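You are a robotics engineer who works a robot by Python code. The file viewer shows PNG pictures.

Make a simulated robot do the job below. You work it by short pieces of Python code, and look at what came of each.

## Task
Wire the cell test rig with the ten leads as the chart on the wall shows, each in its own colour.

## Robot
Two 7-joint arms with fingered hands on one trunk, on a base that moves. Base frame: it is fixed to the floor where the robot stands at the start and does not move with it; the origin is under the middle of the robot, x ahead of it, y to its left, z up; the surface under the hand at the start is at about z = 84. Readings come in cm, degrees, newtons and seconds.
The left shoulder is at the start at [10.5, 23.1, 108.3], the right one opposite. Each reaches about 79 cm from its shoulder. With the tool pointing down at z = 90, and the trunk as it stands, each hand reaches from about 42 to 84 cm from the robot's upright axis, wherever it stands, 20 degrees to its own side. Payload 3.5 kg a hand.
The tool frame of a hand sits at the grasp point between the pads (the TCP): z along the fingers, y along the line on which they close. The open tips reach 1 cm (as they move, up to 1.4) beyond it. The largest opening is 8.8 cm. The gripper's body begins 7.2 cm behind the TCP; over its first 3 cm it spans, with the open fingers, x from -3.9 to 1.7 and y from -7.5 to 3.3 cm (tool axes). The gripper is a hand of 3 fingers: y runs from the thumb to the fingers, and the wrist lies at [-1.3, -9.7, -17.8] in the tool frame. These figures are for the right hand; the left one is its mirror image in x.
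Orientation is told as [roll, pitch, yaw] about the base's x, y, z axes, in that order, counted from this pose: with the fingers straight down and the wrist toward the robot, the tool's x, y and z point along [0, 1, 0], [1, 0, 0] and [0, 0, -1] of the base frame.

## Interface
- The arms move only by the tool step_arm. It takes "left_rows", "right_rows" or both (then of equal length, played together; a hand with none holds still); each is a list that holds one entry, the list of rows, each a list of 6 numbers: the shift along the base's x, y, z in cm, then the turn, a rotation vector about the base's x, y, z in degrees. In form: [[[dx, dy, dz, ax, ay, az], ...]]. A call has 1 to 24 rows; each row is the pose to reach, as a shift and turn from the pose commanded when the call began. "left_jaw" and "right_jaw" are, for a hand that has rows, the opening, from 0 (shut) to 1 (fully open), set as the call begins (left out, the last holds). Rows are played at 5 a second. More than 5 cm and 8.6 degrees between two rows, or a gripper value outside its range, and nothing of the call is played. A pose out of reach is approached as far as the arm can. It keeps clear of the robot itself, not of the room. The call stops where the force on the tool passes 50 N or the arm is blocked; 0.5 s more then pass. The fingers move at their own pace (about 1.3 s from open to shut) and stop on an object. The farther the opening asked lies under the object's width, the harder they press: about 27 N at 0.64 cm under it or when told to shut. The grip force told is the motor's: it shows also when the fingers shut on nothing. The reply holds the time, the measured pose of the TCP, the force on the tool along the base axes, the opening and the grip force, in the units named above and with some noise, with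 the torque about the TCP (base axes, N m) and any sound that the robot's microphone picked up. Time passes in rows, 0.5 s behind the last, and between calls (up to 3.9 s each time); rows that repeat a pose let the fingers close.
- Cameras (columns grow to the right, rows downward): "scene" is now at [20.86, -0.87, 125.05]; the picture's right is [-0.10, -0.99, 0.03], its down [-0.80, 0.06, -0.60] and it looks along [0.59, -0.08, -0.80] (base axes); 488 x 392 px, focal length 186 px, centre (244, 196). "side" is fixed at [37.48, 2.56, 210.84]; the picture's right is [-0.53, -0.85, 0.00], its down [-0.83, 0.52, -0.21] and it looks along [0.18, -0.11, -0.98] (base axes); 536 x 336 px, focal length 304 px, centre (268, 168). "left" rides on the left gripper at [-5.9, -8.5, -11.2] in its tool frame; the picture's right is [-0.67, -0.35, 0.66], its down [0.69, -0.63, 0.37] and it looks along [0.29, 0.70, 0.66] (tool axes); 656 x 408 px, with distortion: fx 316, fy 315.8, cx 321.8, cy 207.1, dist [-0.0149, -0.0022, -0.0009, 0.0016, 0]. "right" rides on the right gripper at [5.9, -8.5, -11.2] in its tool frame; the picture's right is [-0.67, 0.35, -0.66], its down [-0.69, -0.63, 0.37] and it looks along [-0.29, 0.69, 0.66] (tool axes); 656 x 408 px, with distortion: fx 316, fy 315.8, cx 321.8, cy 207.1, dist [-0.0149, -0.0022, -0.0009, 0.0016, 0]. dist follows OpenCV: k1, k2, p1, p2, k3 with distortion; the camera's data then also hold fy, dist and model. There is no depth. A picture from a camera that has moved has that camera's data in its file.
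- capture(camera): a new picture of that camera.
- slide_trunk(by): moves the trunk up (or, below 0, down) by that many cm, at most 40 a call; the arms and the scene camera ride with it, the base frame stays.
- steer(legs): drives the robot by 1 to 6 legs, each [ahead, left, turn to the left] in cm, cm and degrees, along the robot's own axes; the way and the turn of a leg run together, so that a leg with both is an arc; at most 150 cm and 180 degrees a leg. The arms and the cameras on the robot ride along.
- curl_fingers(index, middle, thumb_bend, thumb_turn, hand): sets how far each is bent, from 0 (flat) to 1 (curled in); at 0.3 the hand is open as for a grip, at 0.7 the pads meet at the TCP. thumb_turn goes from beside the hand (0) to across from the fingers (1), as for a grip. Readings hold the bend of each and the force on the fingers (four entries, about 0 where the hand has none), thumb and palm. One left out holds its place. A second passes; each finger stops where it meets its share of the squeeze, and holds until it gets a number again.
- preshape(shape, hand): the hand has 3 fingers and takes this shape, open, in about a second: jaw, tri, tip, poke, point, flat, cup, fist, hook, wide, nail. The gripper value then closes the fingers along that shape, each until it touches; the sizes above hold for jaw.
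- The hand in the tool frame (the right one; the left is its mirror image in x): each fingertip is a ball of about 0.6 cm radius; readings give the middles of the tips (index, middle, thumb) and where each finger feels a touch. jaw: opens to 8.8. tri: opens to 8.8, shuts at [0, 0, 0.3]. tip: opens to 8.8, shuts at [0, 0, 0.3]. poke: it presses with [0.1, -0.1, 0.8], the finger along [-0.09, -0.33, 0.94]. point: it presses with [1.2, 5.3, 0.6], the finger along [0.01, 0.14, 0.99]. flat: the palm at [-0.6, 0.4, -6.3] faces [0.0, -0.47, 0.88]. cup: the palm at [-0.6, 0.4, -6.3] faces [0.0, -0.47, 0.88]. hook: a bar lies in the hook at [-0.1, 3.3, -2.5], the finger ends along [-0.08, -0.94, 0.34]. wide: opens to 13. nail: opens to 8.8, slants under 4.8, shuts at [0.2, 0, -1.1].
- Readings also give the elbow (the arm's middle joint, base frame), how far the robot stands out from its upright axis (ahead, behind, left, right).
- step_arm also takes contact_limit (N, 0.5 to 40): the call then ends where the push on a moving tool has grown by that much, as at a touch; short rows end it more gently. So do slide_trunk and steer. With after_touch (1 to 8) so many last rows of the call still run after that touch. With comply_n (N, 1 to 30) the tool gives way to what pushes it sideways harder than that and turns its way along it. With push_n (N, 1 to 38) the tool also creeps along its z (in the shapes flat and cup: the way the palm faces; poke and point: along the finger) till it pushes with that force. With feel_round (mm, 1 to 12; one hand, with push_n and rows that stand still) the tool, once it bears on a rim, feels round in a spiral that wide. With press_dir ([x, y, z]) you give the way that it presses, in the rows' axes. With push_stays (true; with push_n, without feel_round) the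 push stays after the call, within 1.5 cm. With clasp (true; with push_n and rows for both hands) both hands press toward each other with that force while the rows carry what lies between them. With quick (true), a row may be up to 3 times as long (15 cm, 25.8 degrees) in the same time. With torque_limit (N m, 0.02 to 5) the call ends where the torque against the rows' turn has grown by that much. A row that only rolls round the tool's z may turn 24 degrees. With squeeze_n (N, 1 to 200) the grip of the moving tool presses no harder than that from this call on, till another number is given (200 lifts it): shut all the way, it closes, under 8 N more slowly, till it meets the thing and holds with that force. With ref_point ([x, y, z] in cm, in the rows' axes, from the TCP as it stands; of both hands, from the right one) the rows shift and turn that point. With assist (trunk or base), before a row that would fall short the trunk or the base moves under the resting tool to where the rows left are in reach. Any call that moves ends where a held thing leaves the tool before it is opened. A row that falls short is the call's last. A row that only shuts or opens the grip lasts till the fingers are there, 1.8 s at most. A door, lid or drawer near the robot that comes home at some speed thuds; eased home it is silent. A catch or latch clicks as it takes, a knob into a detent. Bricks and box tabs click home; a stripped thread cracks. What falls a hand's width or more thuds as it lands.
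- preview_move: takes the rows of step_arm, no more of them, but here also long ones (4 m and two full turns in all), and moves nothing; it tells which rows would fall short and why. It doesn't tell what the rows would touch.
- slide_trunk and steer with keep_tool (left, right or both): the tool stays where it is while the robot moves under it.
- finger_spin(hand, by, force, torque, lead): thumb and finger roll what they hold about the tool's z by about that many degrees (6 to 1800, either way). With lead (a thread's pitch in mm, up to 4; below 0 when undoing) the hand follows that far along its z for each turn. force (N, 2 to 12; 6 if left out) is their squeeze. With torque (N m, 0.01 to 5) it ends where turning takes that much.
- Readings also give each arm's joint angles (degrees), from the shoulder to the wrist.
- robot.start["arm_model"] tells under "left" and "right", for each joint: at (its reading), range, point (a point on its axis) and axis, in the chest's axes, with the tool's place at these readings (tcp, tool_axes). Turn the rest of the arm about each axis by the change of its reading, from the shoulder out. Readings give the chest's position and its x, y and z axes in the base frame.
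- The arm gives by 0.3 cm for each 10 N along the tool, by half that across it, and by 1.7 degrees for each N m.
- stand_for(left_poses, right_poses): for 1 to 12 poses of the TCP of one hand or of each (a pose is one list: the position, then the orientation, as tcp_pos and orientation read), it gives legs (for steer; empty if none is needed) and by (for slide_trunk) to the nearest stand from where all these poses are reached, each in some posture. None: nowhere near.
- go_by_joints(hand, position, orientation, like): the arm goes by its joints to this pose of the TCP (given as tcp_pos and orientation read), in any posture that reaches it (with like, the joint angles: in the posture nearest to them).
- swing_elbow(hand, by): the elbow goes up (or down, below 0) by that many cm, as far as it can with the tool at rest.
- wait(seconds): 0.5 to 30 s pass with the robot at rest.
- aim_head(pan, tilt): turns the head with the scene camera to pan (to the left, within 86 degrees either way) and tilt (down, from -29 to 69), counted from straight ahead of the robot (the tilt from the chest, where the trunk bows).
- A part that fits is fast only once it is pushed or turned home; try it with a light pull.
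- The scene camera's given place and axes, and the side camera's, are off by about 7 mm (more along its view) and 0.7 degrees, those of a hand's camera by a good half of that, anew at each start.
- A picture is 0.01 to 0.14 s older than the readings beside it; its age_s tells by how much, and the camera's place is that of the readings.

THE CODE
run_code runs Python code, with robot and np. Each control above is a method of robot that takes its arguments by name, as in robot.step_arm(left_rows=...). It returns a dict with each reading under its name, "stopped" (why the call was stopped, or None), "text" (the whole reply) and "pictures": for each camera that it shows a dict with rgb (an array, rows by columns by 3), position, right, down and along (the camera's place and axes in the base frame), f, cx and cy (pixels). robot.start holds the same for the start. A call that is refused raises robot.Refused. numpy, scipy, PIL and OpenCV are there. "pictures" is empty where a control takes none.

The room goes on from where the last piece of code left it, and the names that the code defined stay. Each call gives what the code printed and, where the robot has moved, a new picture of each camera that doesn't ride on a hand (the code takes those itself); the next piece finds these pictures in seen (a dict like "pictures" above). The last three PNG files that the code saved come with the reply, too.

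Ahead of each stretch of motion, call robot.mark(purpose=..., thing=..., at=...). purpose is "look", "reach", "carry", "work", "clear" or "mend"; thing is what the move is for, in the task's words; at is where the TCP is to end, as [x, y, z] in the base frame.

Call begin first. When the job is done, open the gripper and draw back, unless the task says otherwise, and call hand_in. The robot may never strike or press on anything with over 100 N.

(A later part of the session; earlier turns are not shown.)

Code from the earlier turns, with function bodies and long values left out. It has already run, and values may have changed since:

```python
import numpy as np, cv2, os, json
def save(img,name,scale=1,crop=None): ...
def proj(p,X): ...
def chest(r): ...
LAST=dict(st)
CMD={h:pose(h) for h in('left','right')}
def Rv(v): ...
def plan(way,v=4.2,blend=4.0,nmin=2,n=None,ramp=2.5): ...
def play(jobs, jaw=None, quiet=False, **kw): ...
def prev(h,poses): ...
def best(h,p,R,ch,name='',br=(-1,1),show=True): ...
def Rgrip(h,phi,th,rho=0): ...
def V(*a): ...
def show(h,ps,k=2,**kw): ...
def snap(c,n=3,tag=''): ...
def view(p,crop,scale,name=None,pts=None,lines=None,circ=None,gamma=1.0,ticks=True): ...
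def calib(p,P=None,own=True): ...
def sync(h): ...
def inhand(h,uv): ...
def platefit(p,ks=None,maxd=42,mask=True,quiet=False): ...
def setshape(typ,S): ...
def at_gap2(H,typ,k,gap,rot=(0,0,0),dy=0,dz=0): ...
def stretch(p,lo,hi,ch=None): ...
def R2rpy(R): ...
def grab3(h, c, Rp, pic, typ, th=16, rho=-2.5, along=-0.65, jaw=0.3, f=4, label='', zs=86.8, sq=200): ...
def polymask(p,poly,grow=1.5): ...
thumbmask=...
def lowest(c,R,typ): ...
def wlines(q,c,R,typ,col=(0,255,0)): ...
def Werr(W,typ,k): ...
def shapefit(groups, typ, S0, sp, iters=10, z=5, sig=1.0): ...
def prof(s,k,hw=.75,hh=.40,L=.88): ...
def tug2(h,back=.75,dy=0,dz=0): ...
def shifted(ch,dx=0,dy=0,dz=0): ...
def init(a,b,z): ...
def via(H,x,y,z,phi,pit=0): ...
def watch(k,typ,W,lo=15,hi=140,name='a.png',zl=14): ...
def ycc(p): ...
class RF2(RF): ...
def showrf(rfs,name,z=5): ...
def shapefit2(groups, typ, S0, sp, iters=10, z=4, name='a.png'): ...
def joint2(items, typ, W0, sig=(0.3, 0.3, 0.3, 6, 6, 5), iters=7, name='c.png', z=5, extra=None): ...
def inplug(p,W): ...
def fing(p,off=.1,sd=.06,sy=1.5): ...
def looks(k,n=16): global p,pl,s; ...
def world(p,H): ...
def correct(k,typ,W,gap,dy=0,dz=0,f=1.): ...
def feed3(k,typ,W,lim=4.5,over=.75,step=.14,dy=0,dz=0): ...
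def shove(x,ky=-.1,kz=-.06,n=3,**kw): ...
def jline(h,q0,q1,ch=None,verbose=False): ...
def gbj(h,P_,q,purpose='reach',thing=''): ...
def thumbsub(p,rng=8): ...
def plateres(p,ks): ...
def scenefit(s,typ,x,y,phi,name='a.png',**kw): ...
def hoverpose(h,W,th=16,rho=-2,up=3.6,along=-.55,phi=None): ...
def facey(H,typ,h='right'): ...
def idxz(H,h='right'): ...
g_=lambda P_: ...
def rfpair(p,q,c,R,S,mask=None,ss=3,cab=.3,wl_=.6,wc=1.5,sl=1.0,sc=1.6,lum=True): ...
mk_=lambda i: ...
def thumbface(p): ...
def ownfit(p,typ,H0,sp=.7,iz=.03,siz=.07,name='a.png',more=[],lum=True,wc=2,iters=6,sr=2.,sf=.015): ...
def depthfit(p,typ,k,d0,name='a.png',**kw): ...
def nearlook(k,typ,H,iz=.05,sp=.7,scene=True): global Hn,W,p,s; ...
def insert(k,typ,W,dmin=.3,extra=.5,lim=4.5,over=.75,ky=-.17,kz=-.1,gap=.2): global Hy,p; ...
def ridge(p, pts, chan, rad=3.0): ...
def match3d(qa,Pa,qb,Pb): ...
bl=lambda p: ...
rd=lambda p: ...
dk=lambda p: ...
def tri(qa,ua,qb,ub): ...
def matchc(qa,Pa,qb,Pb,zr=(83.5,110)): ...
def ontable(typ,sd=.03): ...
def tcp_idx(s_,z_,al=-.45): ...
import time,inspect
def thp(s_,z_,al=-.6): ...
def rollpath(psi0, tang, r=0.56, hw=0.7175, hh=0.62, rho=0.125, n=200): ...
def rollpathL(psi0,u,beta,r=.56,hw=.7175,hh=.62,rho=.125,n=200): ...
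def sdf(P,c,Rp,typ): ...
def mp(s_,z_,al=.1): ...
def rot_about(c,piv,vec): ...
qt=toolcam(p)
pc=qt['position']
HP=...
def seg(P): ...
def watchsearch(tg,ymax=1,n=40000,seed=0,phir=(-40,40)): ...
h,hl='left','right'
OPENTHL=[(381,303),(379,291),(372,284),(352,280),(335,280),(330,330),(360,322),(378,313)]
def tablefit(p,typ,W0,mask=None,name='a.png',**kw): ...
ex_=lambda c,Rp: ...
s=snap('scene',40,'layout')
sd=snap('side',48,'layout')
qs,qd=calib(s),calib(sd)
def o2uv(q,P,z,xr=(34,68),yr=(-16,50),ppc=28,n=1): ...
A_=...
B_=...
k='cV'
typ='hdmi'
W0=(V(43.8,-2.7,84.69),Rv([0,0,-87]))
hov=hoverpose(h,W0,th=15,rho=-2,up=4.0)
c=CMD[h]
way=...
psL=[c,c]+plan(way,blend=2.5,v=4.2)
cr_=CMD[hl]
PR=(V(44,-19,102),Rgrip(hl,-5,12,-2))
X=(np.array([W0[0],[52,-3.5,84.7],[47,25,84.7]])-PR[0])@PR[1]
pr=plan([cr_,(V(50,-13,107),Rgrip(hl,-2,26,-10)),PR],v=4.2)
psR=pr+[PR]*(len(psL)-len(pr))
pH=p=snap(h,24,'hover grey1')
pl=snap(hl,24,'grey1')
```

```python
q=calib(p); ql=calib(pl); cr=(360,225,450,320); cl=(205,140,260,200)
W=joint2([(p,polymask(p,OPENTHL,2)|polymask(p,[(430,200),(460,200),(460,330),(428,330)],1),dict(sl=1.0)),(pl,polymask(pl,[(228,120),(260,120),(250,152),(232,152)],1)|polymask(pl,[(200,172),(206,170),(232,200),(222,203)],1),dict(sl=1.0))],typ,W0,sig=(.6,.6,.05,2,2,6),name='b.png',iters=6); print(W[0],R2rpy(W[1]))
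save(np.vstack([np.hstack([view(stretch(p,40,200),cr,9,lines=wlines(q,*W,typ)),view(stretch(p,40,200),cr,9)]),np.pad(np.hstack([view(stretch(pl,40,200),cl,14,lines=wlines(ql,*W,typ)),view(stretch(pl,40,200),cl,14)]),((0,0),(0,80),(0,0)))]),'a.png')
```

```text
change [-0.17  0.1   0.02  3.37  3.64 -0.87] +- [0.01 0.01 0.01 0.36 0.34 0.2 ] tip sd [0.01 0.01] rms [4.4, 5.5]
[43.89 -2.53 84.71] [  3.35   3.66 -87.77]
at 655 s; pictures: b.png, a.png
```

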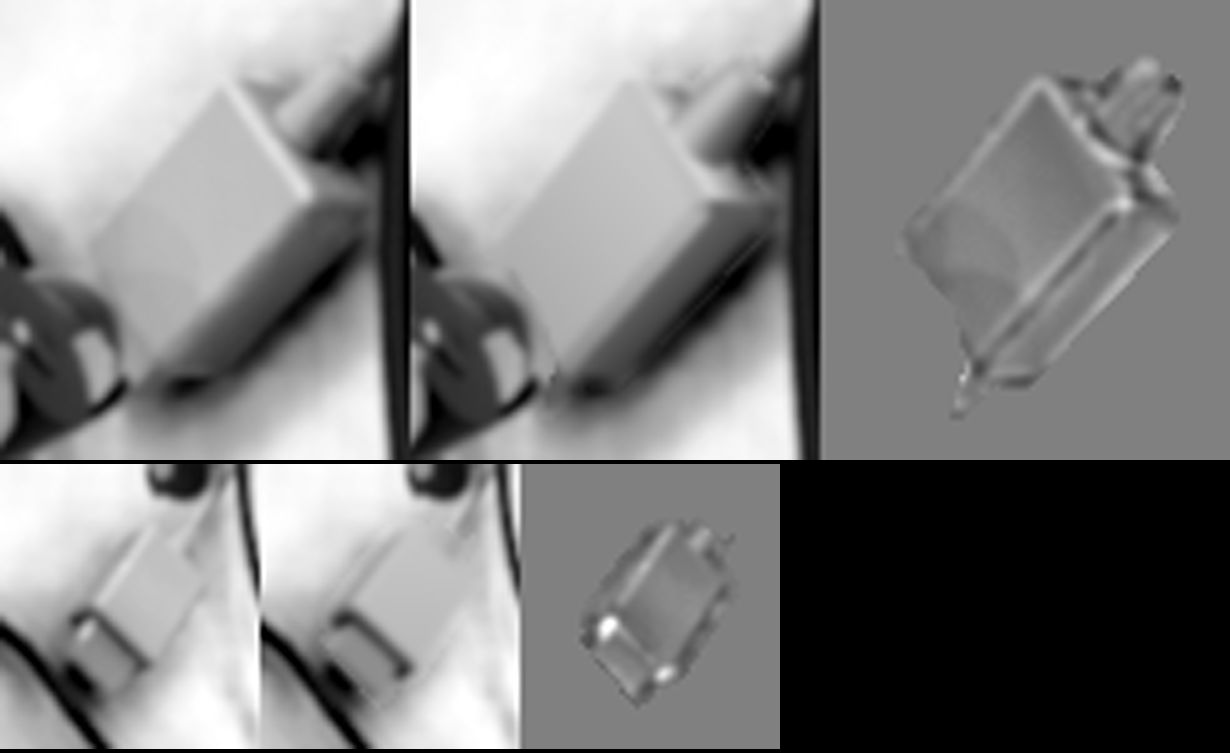

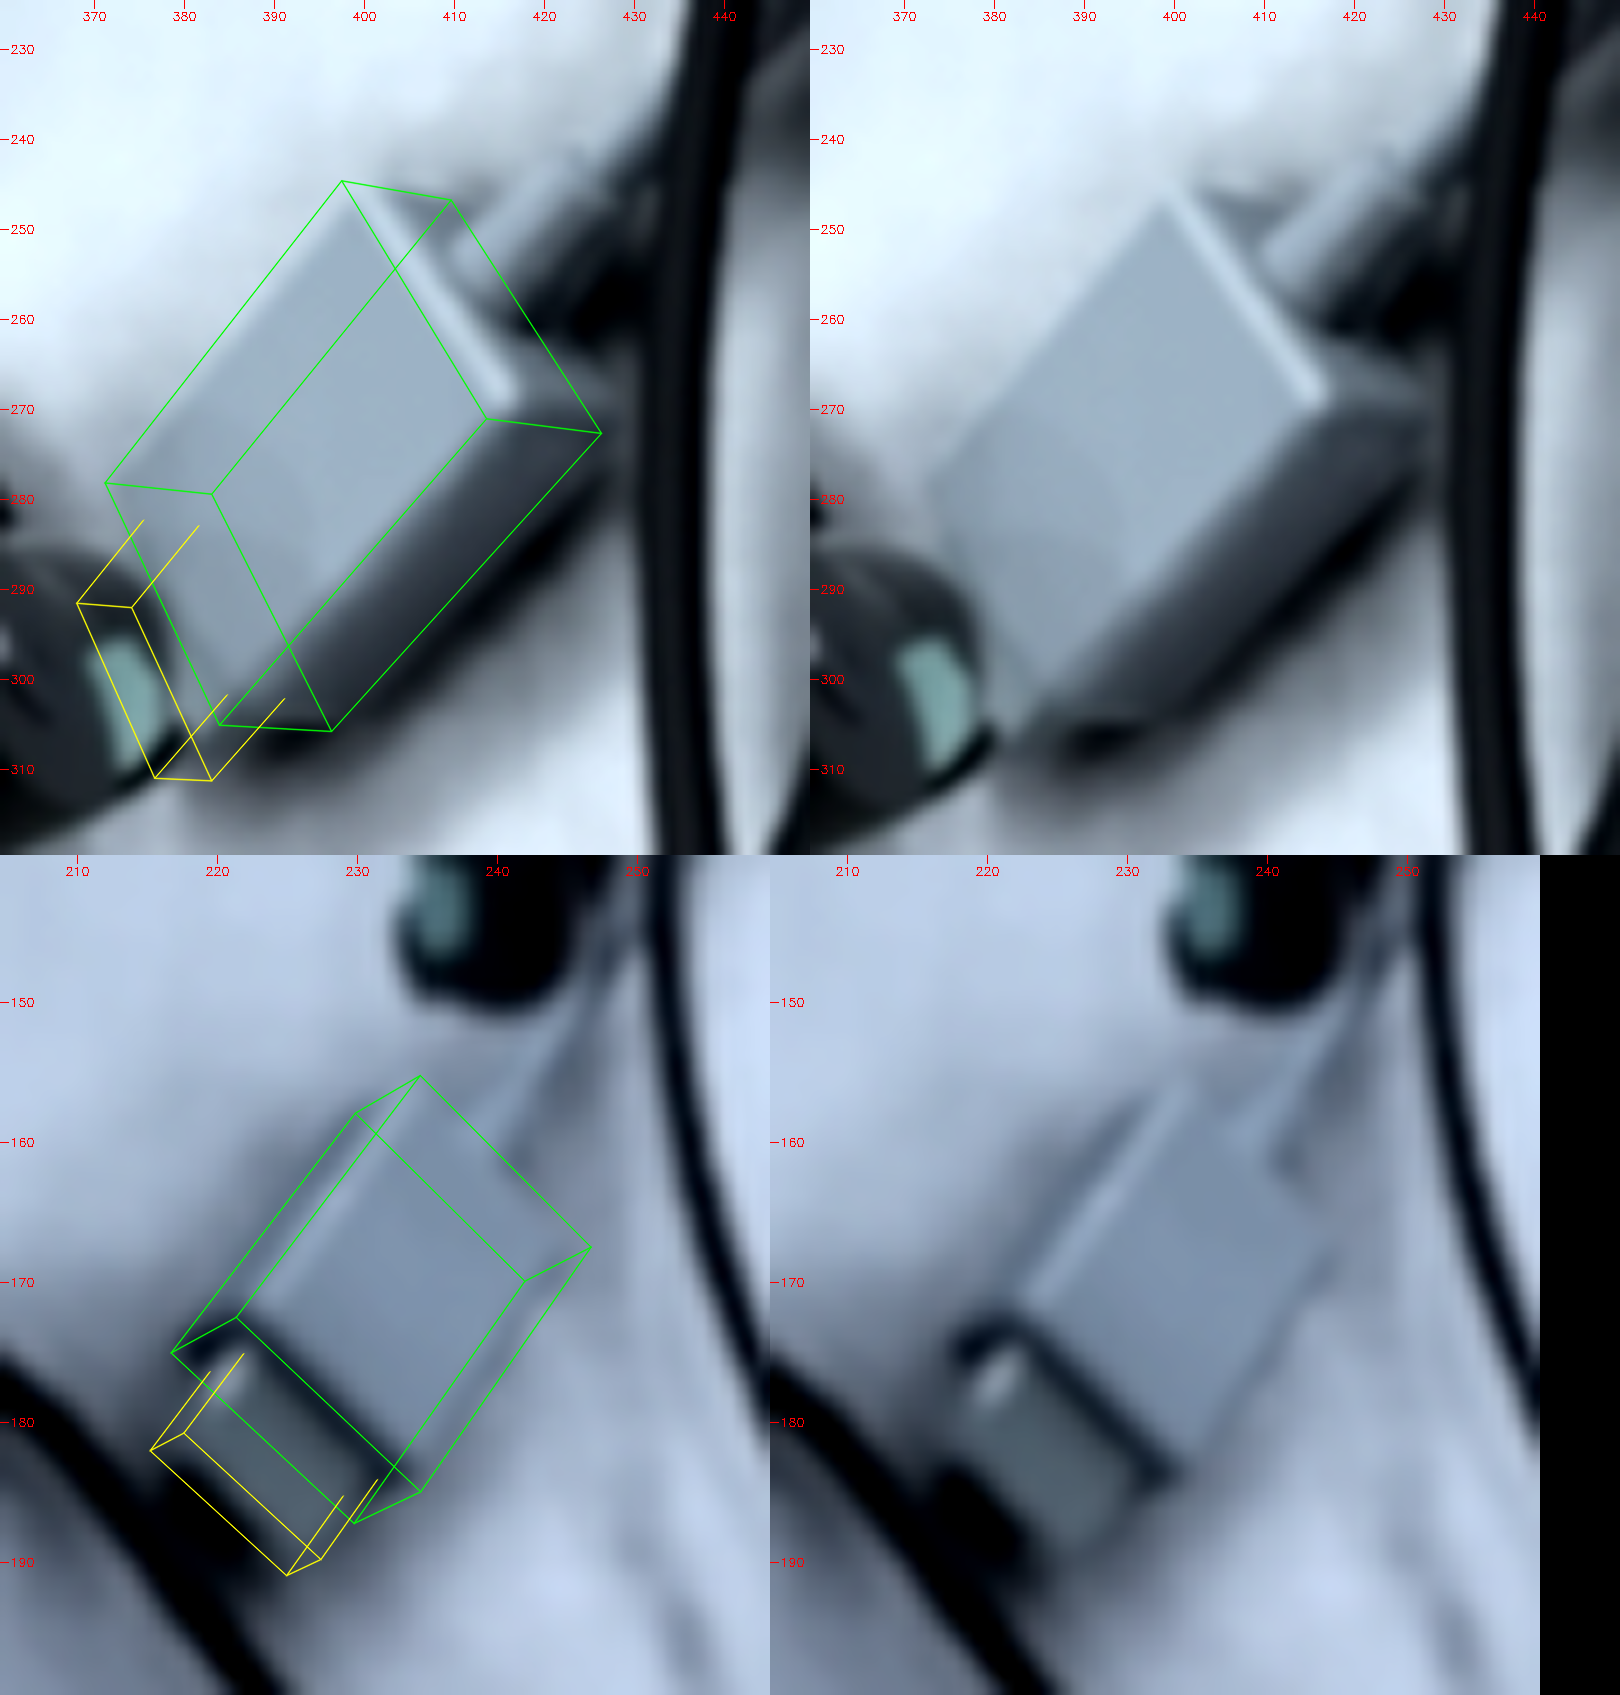

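```python
m1=polymask(p,OPENTHL,2)|polymask(p,[(430,200),(460,200),(460,330),(428,330)],1); m2=polymask(pl,[(228,120),(260,120),(250,152),(232,152)],1)|polymask(pl,[(200,172),(206,170),(232,200),(222,203)],1)
Wi=(V(43.93,-2.55,84.64),Rv([0,0,-88])); sdv=[.3,.3,.03,.5,.5,4]
t0=time.time(); S,Ws=shapefit2([(Wi,[(p,m1)],sdv),(Wi,[(pl,m2)],sdv)],typ,(2.95,1.8,.9,.13,.395,.259,1.05,.95,1.4,.46,.18),[.15,.15,.1,.03,.015,.015,.08,.1,.1,.05,.04],iters=9,z=6)
print(time.time()-t0,[(w[0],R2rpy(w[1])) for w in Ws])
```

```text
shape [2.958, 1.964, 1.058, 0.106, 0.398, 0.273, 1.029, 1.023, 1.406, 0.42, 0.171] 
 +- [0.02 0.02 0.02 0.01 0.01 0.01 0.03 0.05 0.04 0.04 0.04]
[[-0.1  -0.03 -0.04  0.24  0.41  1.17]
 [-0.02 -0.08 -0.   -0.1   0.13  0.24]] [3.1, 4.4]
61.1654908657074 [(array([43.89, -2.46, 84.6 ]), array([  0.24,   0.4 , -86.83])), (array([43.85, -2.53, 84.64]), array([ -0.1 ,   0.13, -87.76]))]
at 655 s; pictures: a.png
```

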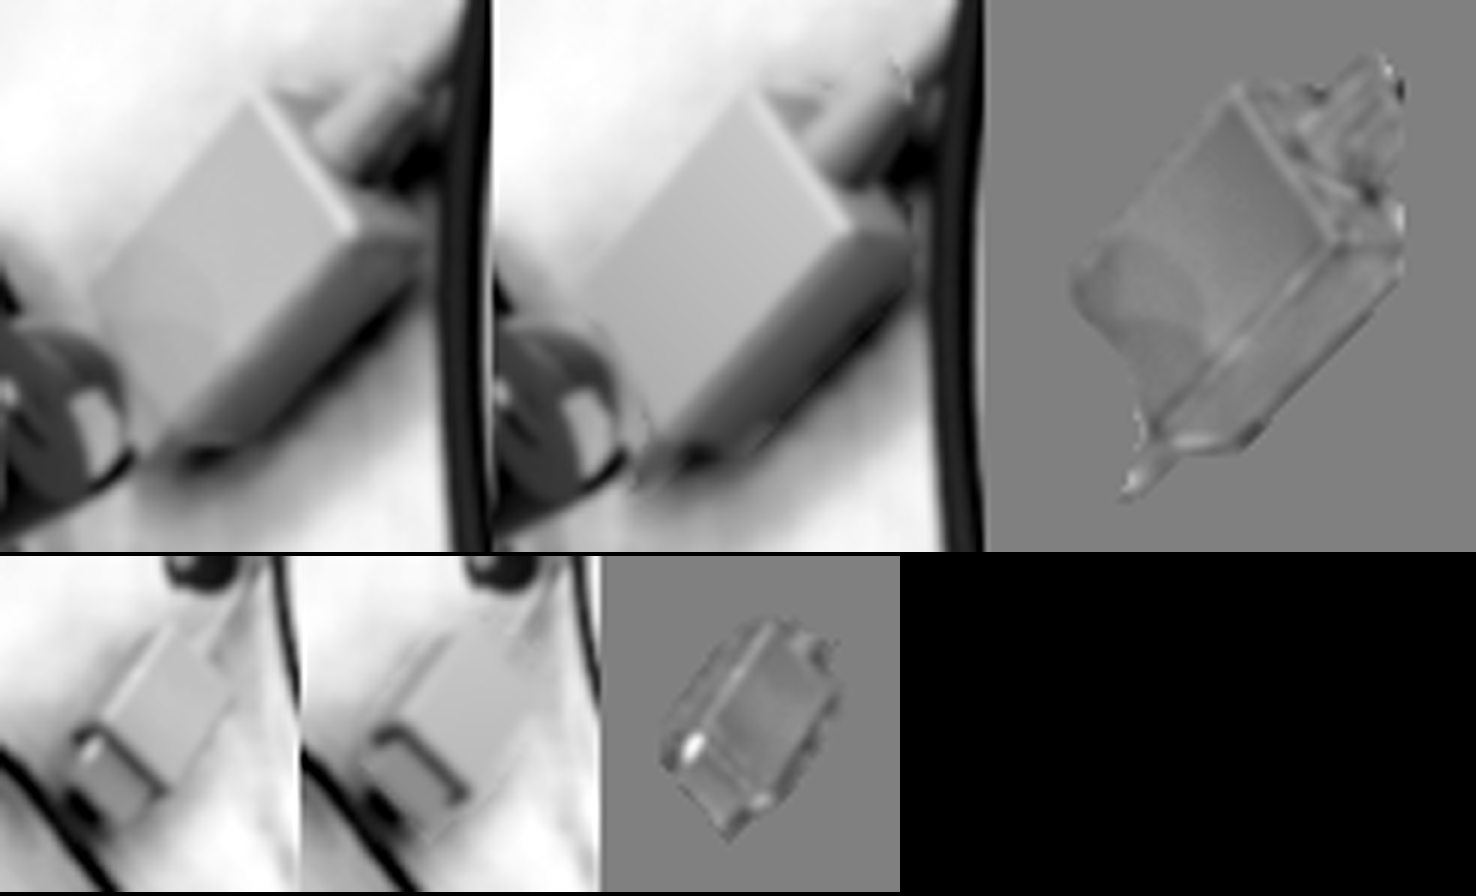

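```python
setshape('hdmi',(2.94,1.95,1.02,.11,.395,.265,1.02,1.0,1.4,.43,.17))
W=joint2([(p,m1,dict(sl=1.0))],typ,(V(43.95,-2.4,84.7),Rv([0,0,-87])),sig=(.4,.4,.02,.5,.5,4),name=None,iters=5); print(W[0],R2rpy(W[1]))
W=(V(W[0][0],W[0][1],84.70),Rv([0,0,R2rpy(W[1])[2]])); Wt=W
p,Ht=grab3(h,*W,pH,typ,th=14.5,rho=-1.5,along=-.7,jaw=.32,label='grey lead, first plug',sq=16,f=7)
if p is not None:
    print(thumbsub(p,16)); m=thumbmask(p,verbose=True); p_=dict(p); p_['rgb']=stretch(p,10,180)['rgb'].copy(); im=view(p_,(290,215,400,325),8,lines=wlines(calib(p),*W,typ)); p_['rgb'][m]=p_['rgb'][m]*[1,.7,.7]
    save(np.hstack([im,view(p_,(290,215,400,325),8)]),'a.png')
    pl=snap(hl,24,'grey1 held'); platefit(pl,maxd=60,quiet=True); save(np.hstack([view(stretch(pl,20,200),cl,14,lines=wlines(calib(pl),*W,typ)),view(stretch(pl,20,200),cl,14)]),'b.png')
```

```text
change [-0.02  0.01  0.01  0.24  0.68 -0.03] +- [0.01 0.01 0.01 0.27 0.25 0.17] tip sd [0.01 0.02] rms [3.1]
[43.96 -2.38 84.71] [  0.24   0.68 -87.03]
left tcp [43.85, -1.71, 85.26] [14.7, -1.8, -176.9] F [-0.2, -0.3, 0.5] M [0.02, 0.02, 0.0] w 2.88 g 0.0 ff [0.1, 0.0, 0.0, 0.0, 0.1, 0.0]
   q [96.2, 0.5, -59.1, 46.6, -110.3, 119.5, 23.8] elbow [38.02, 26.67, 101.8] tips [[-0.49, 1.99, 0.29], [0.94, 1.93, 0.31], [0.01, -2.07, 0.17]]
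   stopped: stopped in row 10 (left hand): the force on the tool changed by as much as was asked; the commanded pose now lies on the row's line, as far along as the tool got | clock: 657.4 | left joints allow a turn about the tool's z of: [30.0, -110.0] | stopped in row 10 (left hand): the force on the tool changed by as much as was asked; the commanded pose now lies on the row's line, as far along as the tool got
tips z [84.92 85.26 85.03]
left tcp [43.79, -1.77, 85.11] [14.7, -1.9, -176.9] F [-0.5, -1.5, 7.2] M [0.04, 0.08, 0.04] w 1.27 g 16.0 ff [16.8, 6.3, 0.0, 0.1, 16.3, 0.0]
   q [96.3, 0.2, -59.2, 45.8, -110.1, 119.6, 23.3] elbow [37.62, 26.48, 101.89] tips [[-0.61, 1.15, 0.27], [0.96, 1.08, 0.42], [0.05, -1.67, 0.31]]
   stopped: None | clock: 659.2 | left joints allow a turn about the tool's z of: [20.0, -110.0]
tips z [84.73 84.98 84.77] [[-0.64, 0.86, 0.68], [0.84, 0.67, 0.32], [-0.01, -1.24, 0.39]]
tips in plug [[-1.16, -1.23, 0.02], [0.39, -1.15, 0.27], [-0.52, 1.59, 0.06]]
(array([ 14.91, -13.88]), np.float64(0.6))
thumb shift [ 9 15] 0.61
at 659 s; pictures: scene, side, a.png, b.png
```

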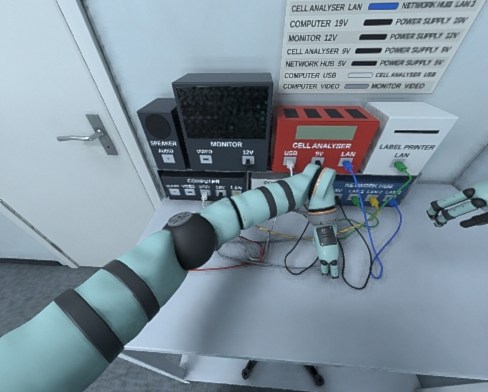

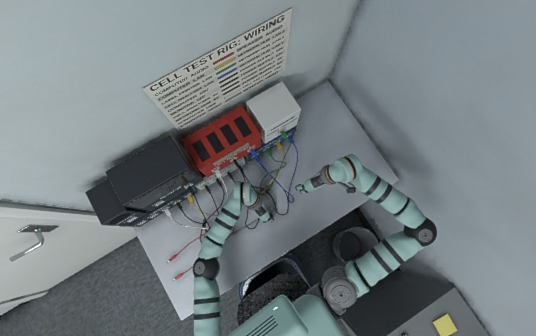

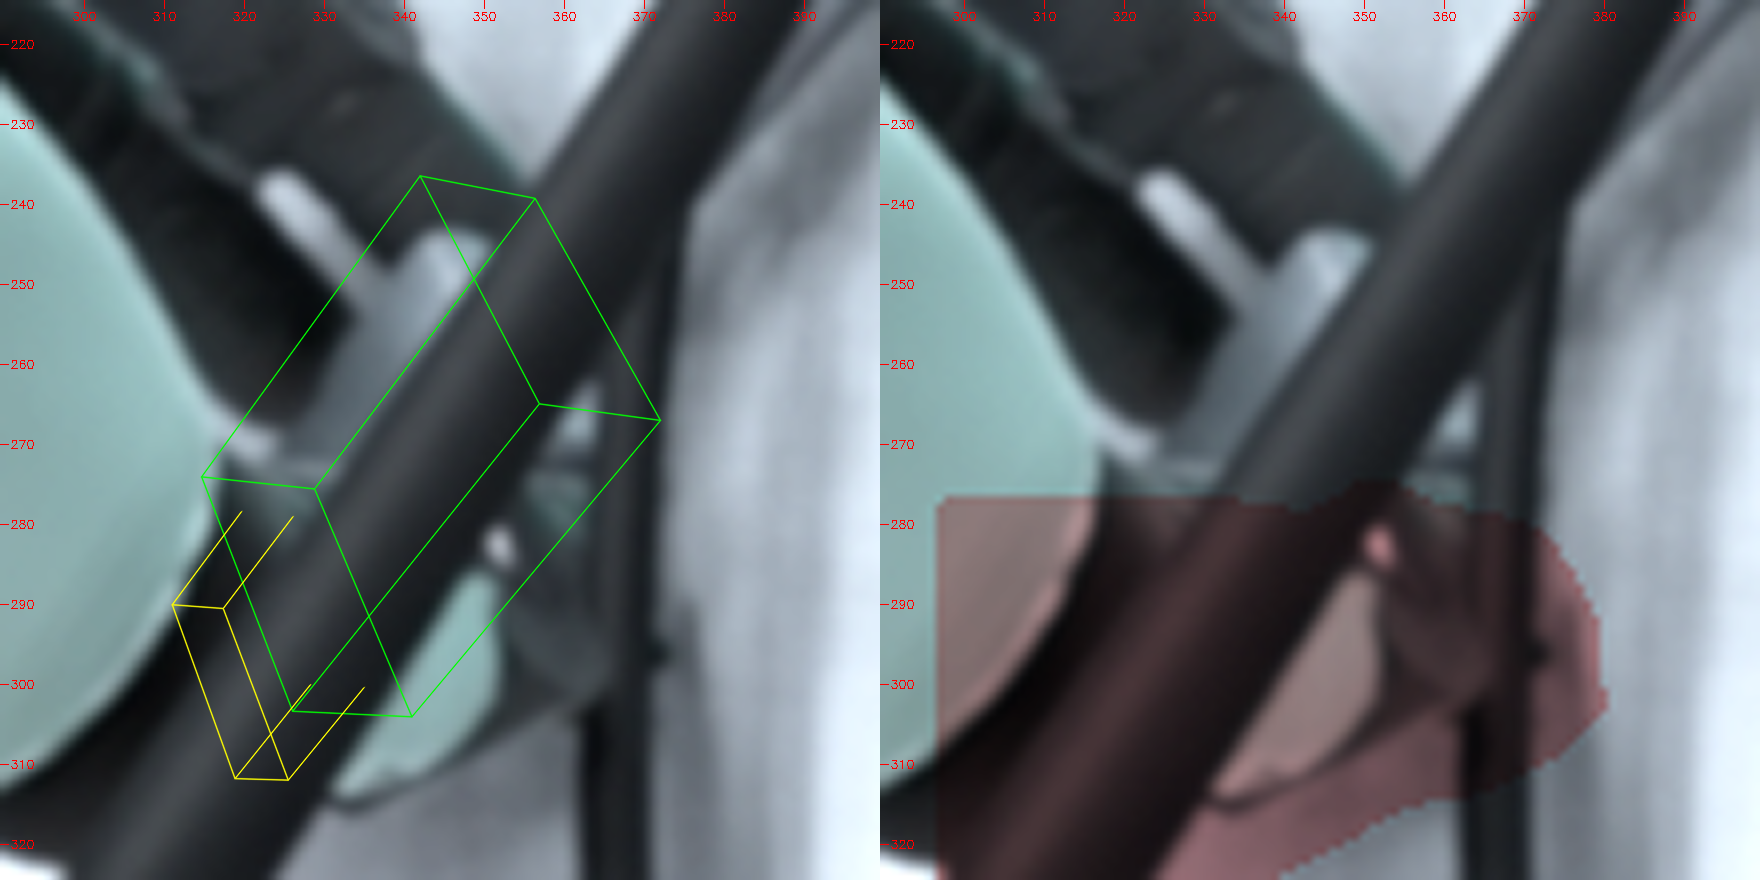

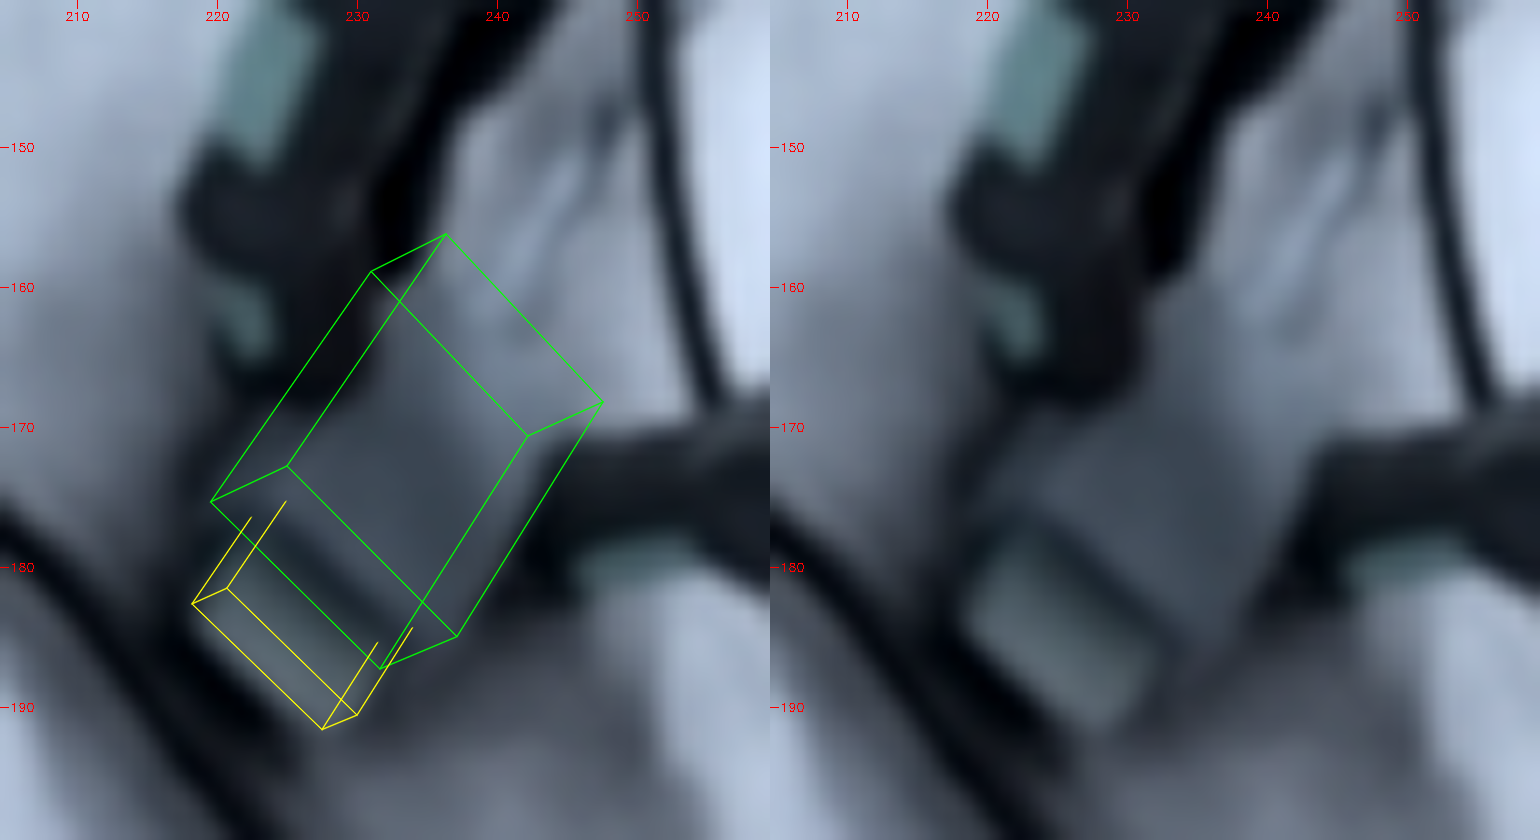

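```python
sync(h); c=CMD[h]; Hy=(Ht[0]+V(0,-.1,0),Ht[1])
way=[c,(c[0]+V(-2,0,1),c[1]),via(Hy,35.5,-1,86.8,-92),via(Hy,31.5,3,91,-85),via(Hy,32,7,95,-65)]
ps=plan(way,blend=2.5,v=3.6); show(h,ps); r=prev(h,ps)
ch2=shifted(chest(LAST),0,19.5) if 0 else None
```

```text
[41.2 -1.6 86.2] [104.   7. -78.  56. -81. 103.  32.] 0.0 el [ 39.  28. 106.] wr [ 51.   2. 103.]
[34.9  0.1 87.7] [106.  14. -79.  78. -75.  92.  45.] 0.0 el [ 40.  31. 108.] wr [ 45.   3. 105.]
[31.3  4.  91.8] [106.  26. -75.  99. -72.  82.  66.] 0.0 el [ 41.  37. 110.] wr [ 41.   8. 109.]
[31.5  6.5 94.4] [106.  35. -72. 109. -72.  74.  83.] 0.0 el [ 40.  42. 111.] wr [ 40.  13. 112.]
[31.6  7.5 95.4] [106.  39. -71. 113. -72.  71.  90.] 0.0 el [ 40.  44. 112.] wr [ 39.  15. 113.]
10 rows; max step 3.43 6.67 6.67
every row is in reach
left fingertips at the last pose, as now bent (base frame): [[30.4, 7.7, 94.7], [31.0, 6.3, 95.0], [33.1, 8.3, 94.8]]
at 659 s; pictures: scene, side
```

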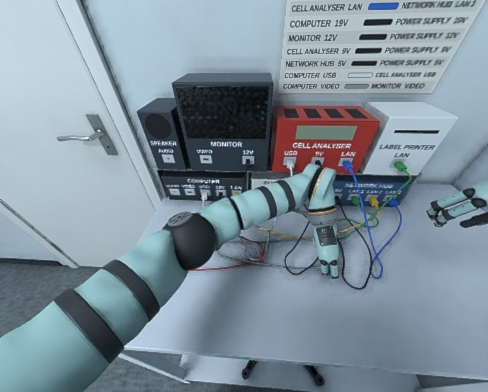

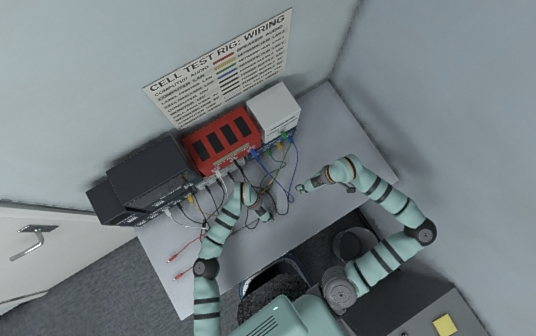

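```python
way=[c,(c[0]+V(-2,.2,1),c[1]),via(Hy,35.5,.5,86.8,-95),via(Hy,31.5,5,91,-88),via(Hy,32,9,95,-65)]
ps=plan(way,blend=2.5,v=3.6); ch2=shifted(chest(LAST),0,19.5)
robot.mark(purpose='carry',thing='grey lead to COMPUTER VIDEO',at=[round(v,1) for v in at_gap2(Hy,typ,k,.6)[0]])
r=play({h:ps}); p=snap(h,24,'grey1 lifted'); pl=snap(hl,24,'grey1 lifted'); s=snap('scene',16,'')
best('left',*at_gap2(Hy,typ,'cV',.5),ch2,'cV'); best('left',*at_gap2(Hy,typ,'monV',.5),ch2,'monV'); best('left',V(46,28,85.1),Rgrip('left',-90,15,-2),ch2,'far')
for nm,P_,a in(('rf',V(48.4,39,85.1),(100,15,-2)),('rn',V(41,40,85.1),(90,15,-2)),('cA',V(63,42.2,88.4),(0,15,-2)),('spk',V(63,40.7,101),(0,15,-2))): best('right',P_,Rgrip('right',*a),ch2,nm)
save(view(stretch(p,10,200),(280,200,410,330),7),'a.png'); save(view(stretch(pl,10,220),(100,0,420,260),4),'b.png')
```

```text
left tcp [31.58, 9.54, 95.17] [14.8, -1.6, -155.1] F [-0.8, -0.3, -0.8] M [-0.01, 0.02, -0.01] w 1.21 g 15.9 ff [9.4, 6.5, 0.1, 0.0, 15.9, 0.1]
   q [76.3, 20.4, -37.2, 115.4, -117.0, 116.9, 86.1] elbow [38.21, 40.03, 95.2] tips [[-0.61, 1.15, 0.27], [0.96, 1.08, 0.42], [0.05, -1.67, 0.31]]
   stopped: None | clock: 661.8 | left joints allow a turn about the tool's z of: [210.0, -80.0]
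cV l | m56 [80, 35, -45, 75, 108, -79, -26] el[39, 66, 100] J7 -98..-21 | m60 [102, 45, -86, 75, -73, 50, 112] el[39, 67, 110] J7 32..113
monV l | m49 [99, 28, -46, 63, 115, -87, -16] el[41, 59, 108] J7 -77..-10 | m56 [112, 36, -74, 64, -84, 68, 116] el[40, 61, 114] J7 45..116
far l | m15 [127, 13, -132, 63, -147, -94, -126] el[38, 48, 117] J7 -133..-45 | m45 [106, 22, -90, 63, -72, 104, 18] el[41, 55, 109] J7 -12..19
rf r | m14 [121, 11, -128, 50, -150, -111, -122] el[39, 20, 113] J7 -129..-114 | m40 [106, 17, -91, 50, -83, 122, -4] el[40, 16, 108] J7 -22..-3
rn r | m13 [134, 15, -134, 80, -147, -81, -133] el[37, 20, 121] J7 -142..-49 | m51 [105, 28, -89, 81, -69, 93, 31] el[41, 11, 109] J7 -11..33
cA r | m47 [93, 24, -60, 61, 109, -67, -26] el[40, 11, 103] J7 -90..-23 | m51 [107, 28, -88, 61, -74, 48, 117] el[41, 11, 110] J7 61..118
spk r | m48 [100, 25, -46, 59, 113, -87, -17] el[41, 11, 108] J7 -75..-12 | m55 [113, 32, -75, 60, -84, 68, 115] el[40, 10, 114] J7 50..115
at 662 s; pictures: scene, side, a.png, b.png
```

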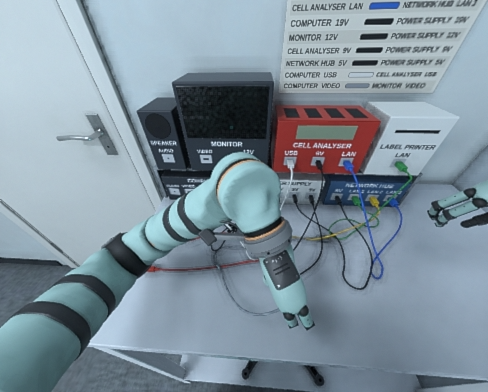

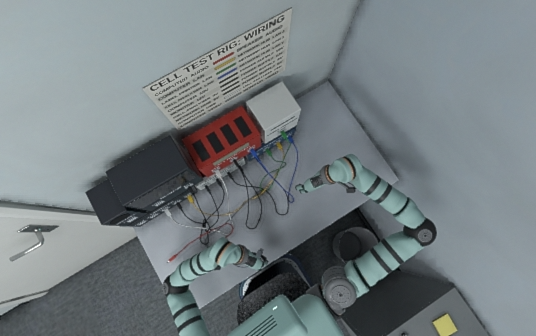

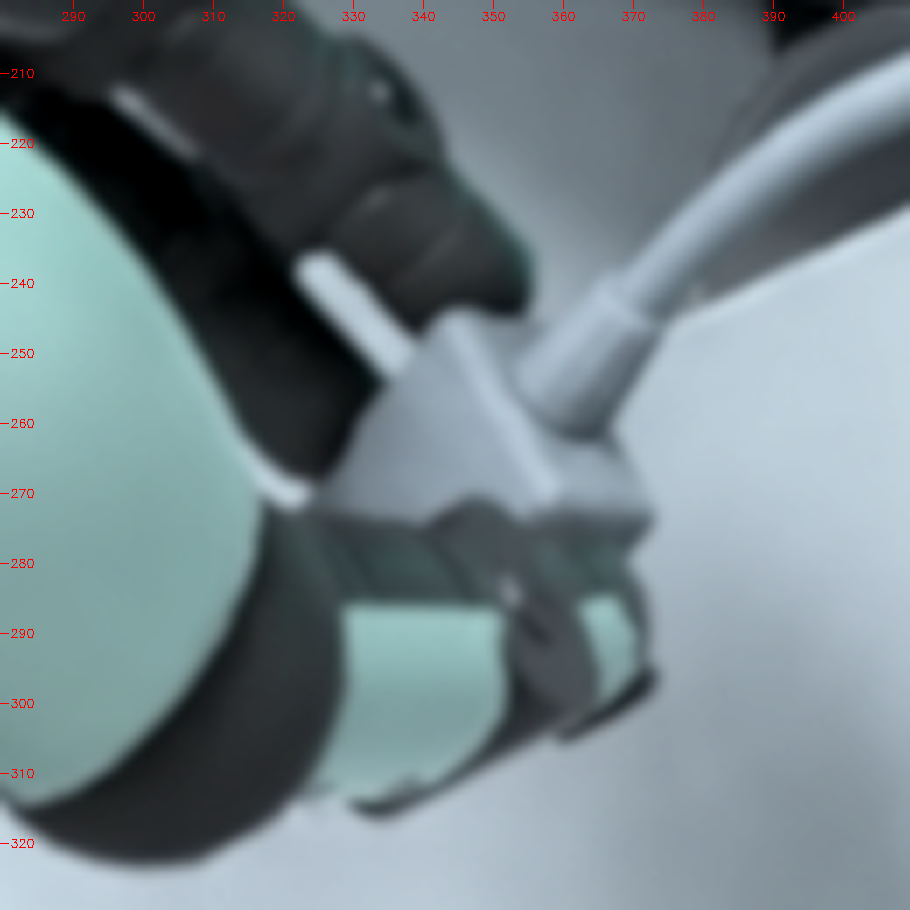

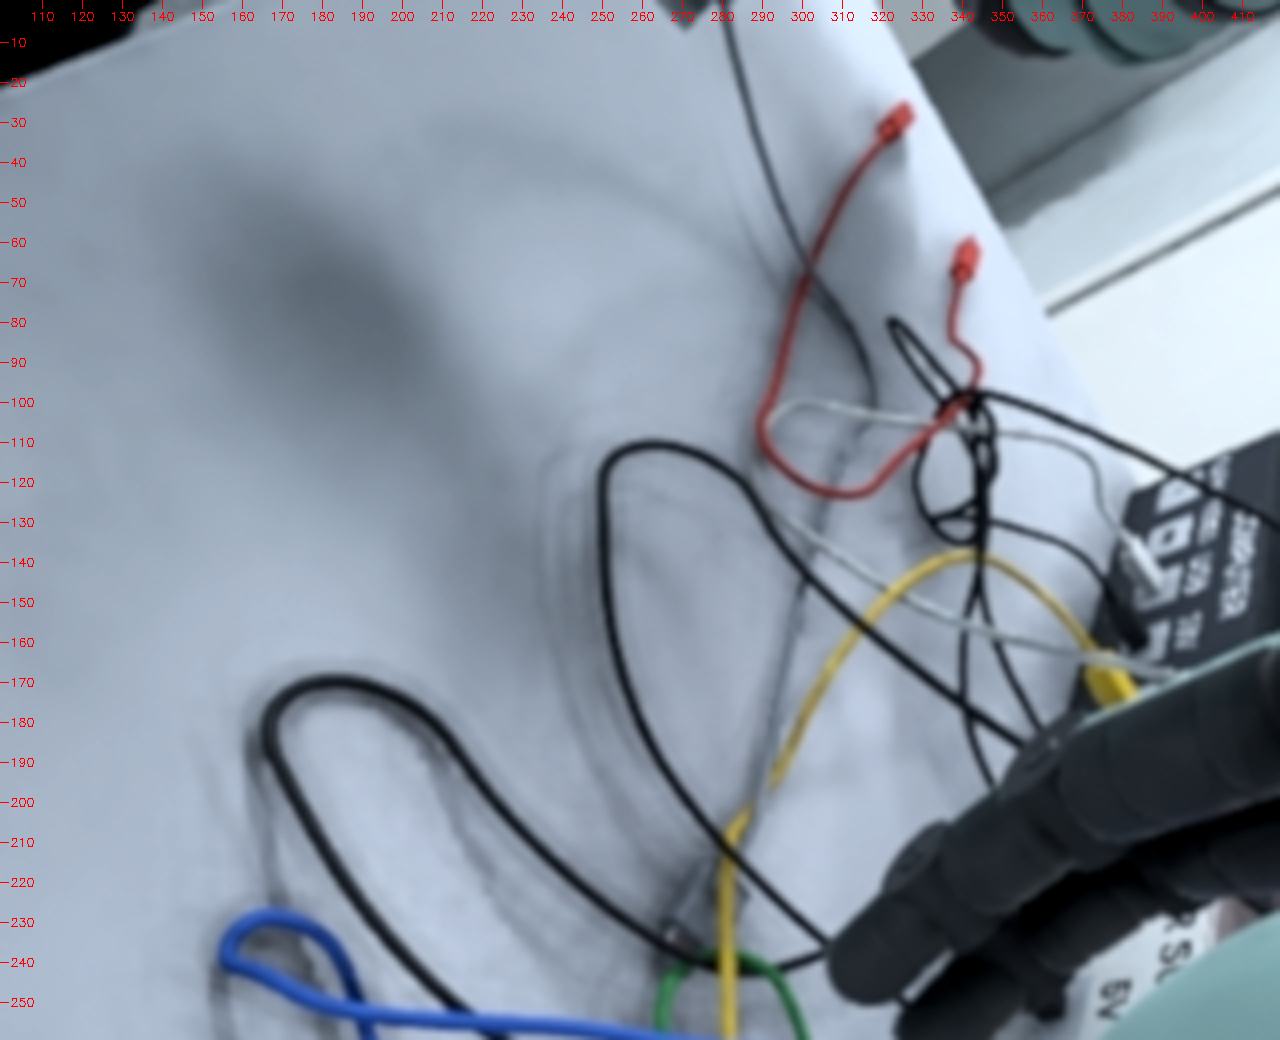

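```python
_ts=thumbsub
def thumbsub(p,rng=None): return _ts(p,rng or (8 if p['cam']=='right' else 16))
print(thumbsub(p),thumbface(p)); H0_=(Ht[0]+V(-.05,thumbface(p)[0]-facey(Ht,typ,h),0),Ht[1]@Rv([0,0,4]))
W,Hy=ownfit(p,typ,H0_,iz=.03,sr=1.5,sp=1.5,sf=.04); print(Hy[0])
cr=(300,220,400,320); save(np.vstack([np.hstack([view(stretch(p,10,200),cr,8,lines=wlines(calib(p),*W,typ)),view(stretch(p,10,200),cr,8)]),np.hstack([view(stretch(pl,10,220),(280,45,330,95),16),view(stretch(s,10,200),(195,235,245,285),16)])]),'b.png')
```

```text
(array([3.81, 8.3 ]), np.float64(0.8)) (np.float64(-1.1485470434590197), np.float64(0.0014838518349899925), np.float64(0.8))
change [ 0.14  0.05 -0.11  5.87  2.34  1.15] +- [0.02 0.02 0.02 0.58 0.53 0.59] tip sd [0.04 0.04] rms [10.3]
tips in plug [[-1.37, -1.25, 0.23], [0.17, -1.28, 0.54], [-0.48, 1.49, 0.01]]
thumb dx 0.00 score 0.80 face -1.126 want -1.149 idx z 0.17 rpy [  6.18   2.14 -59.99]
[ 0.57 -0.24  0.69]
at 662 s; pictures: a.png, b.png
```

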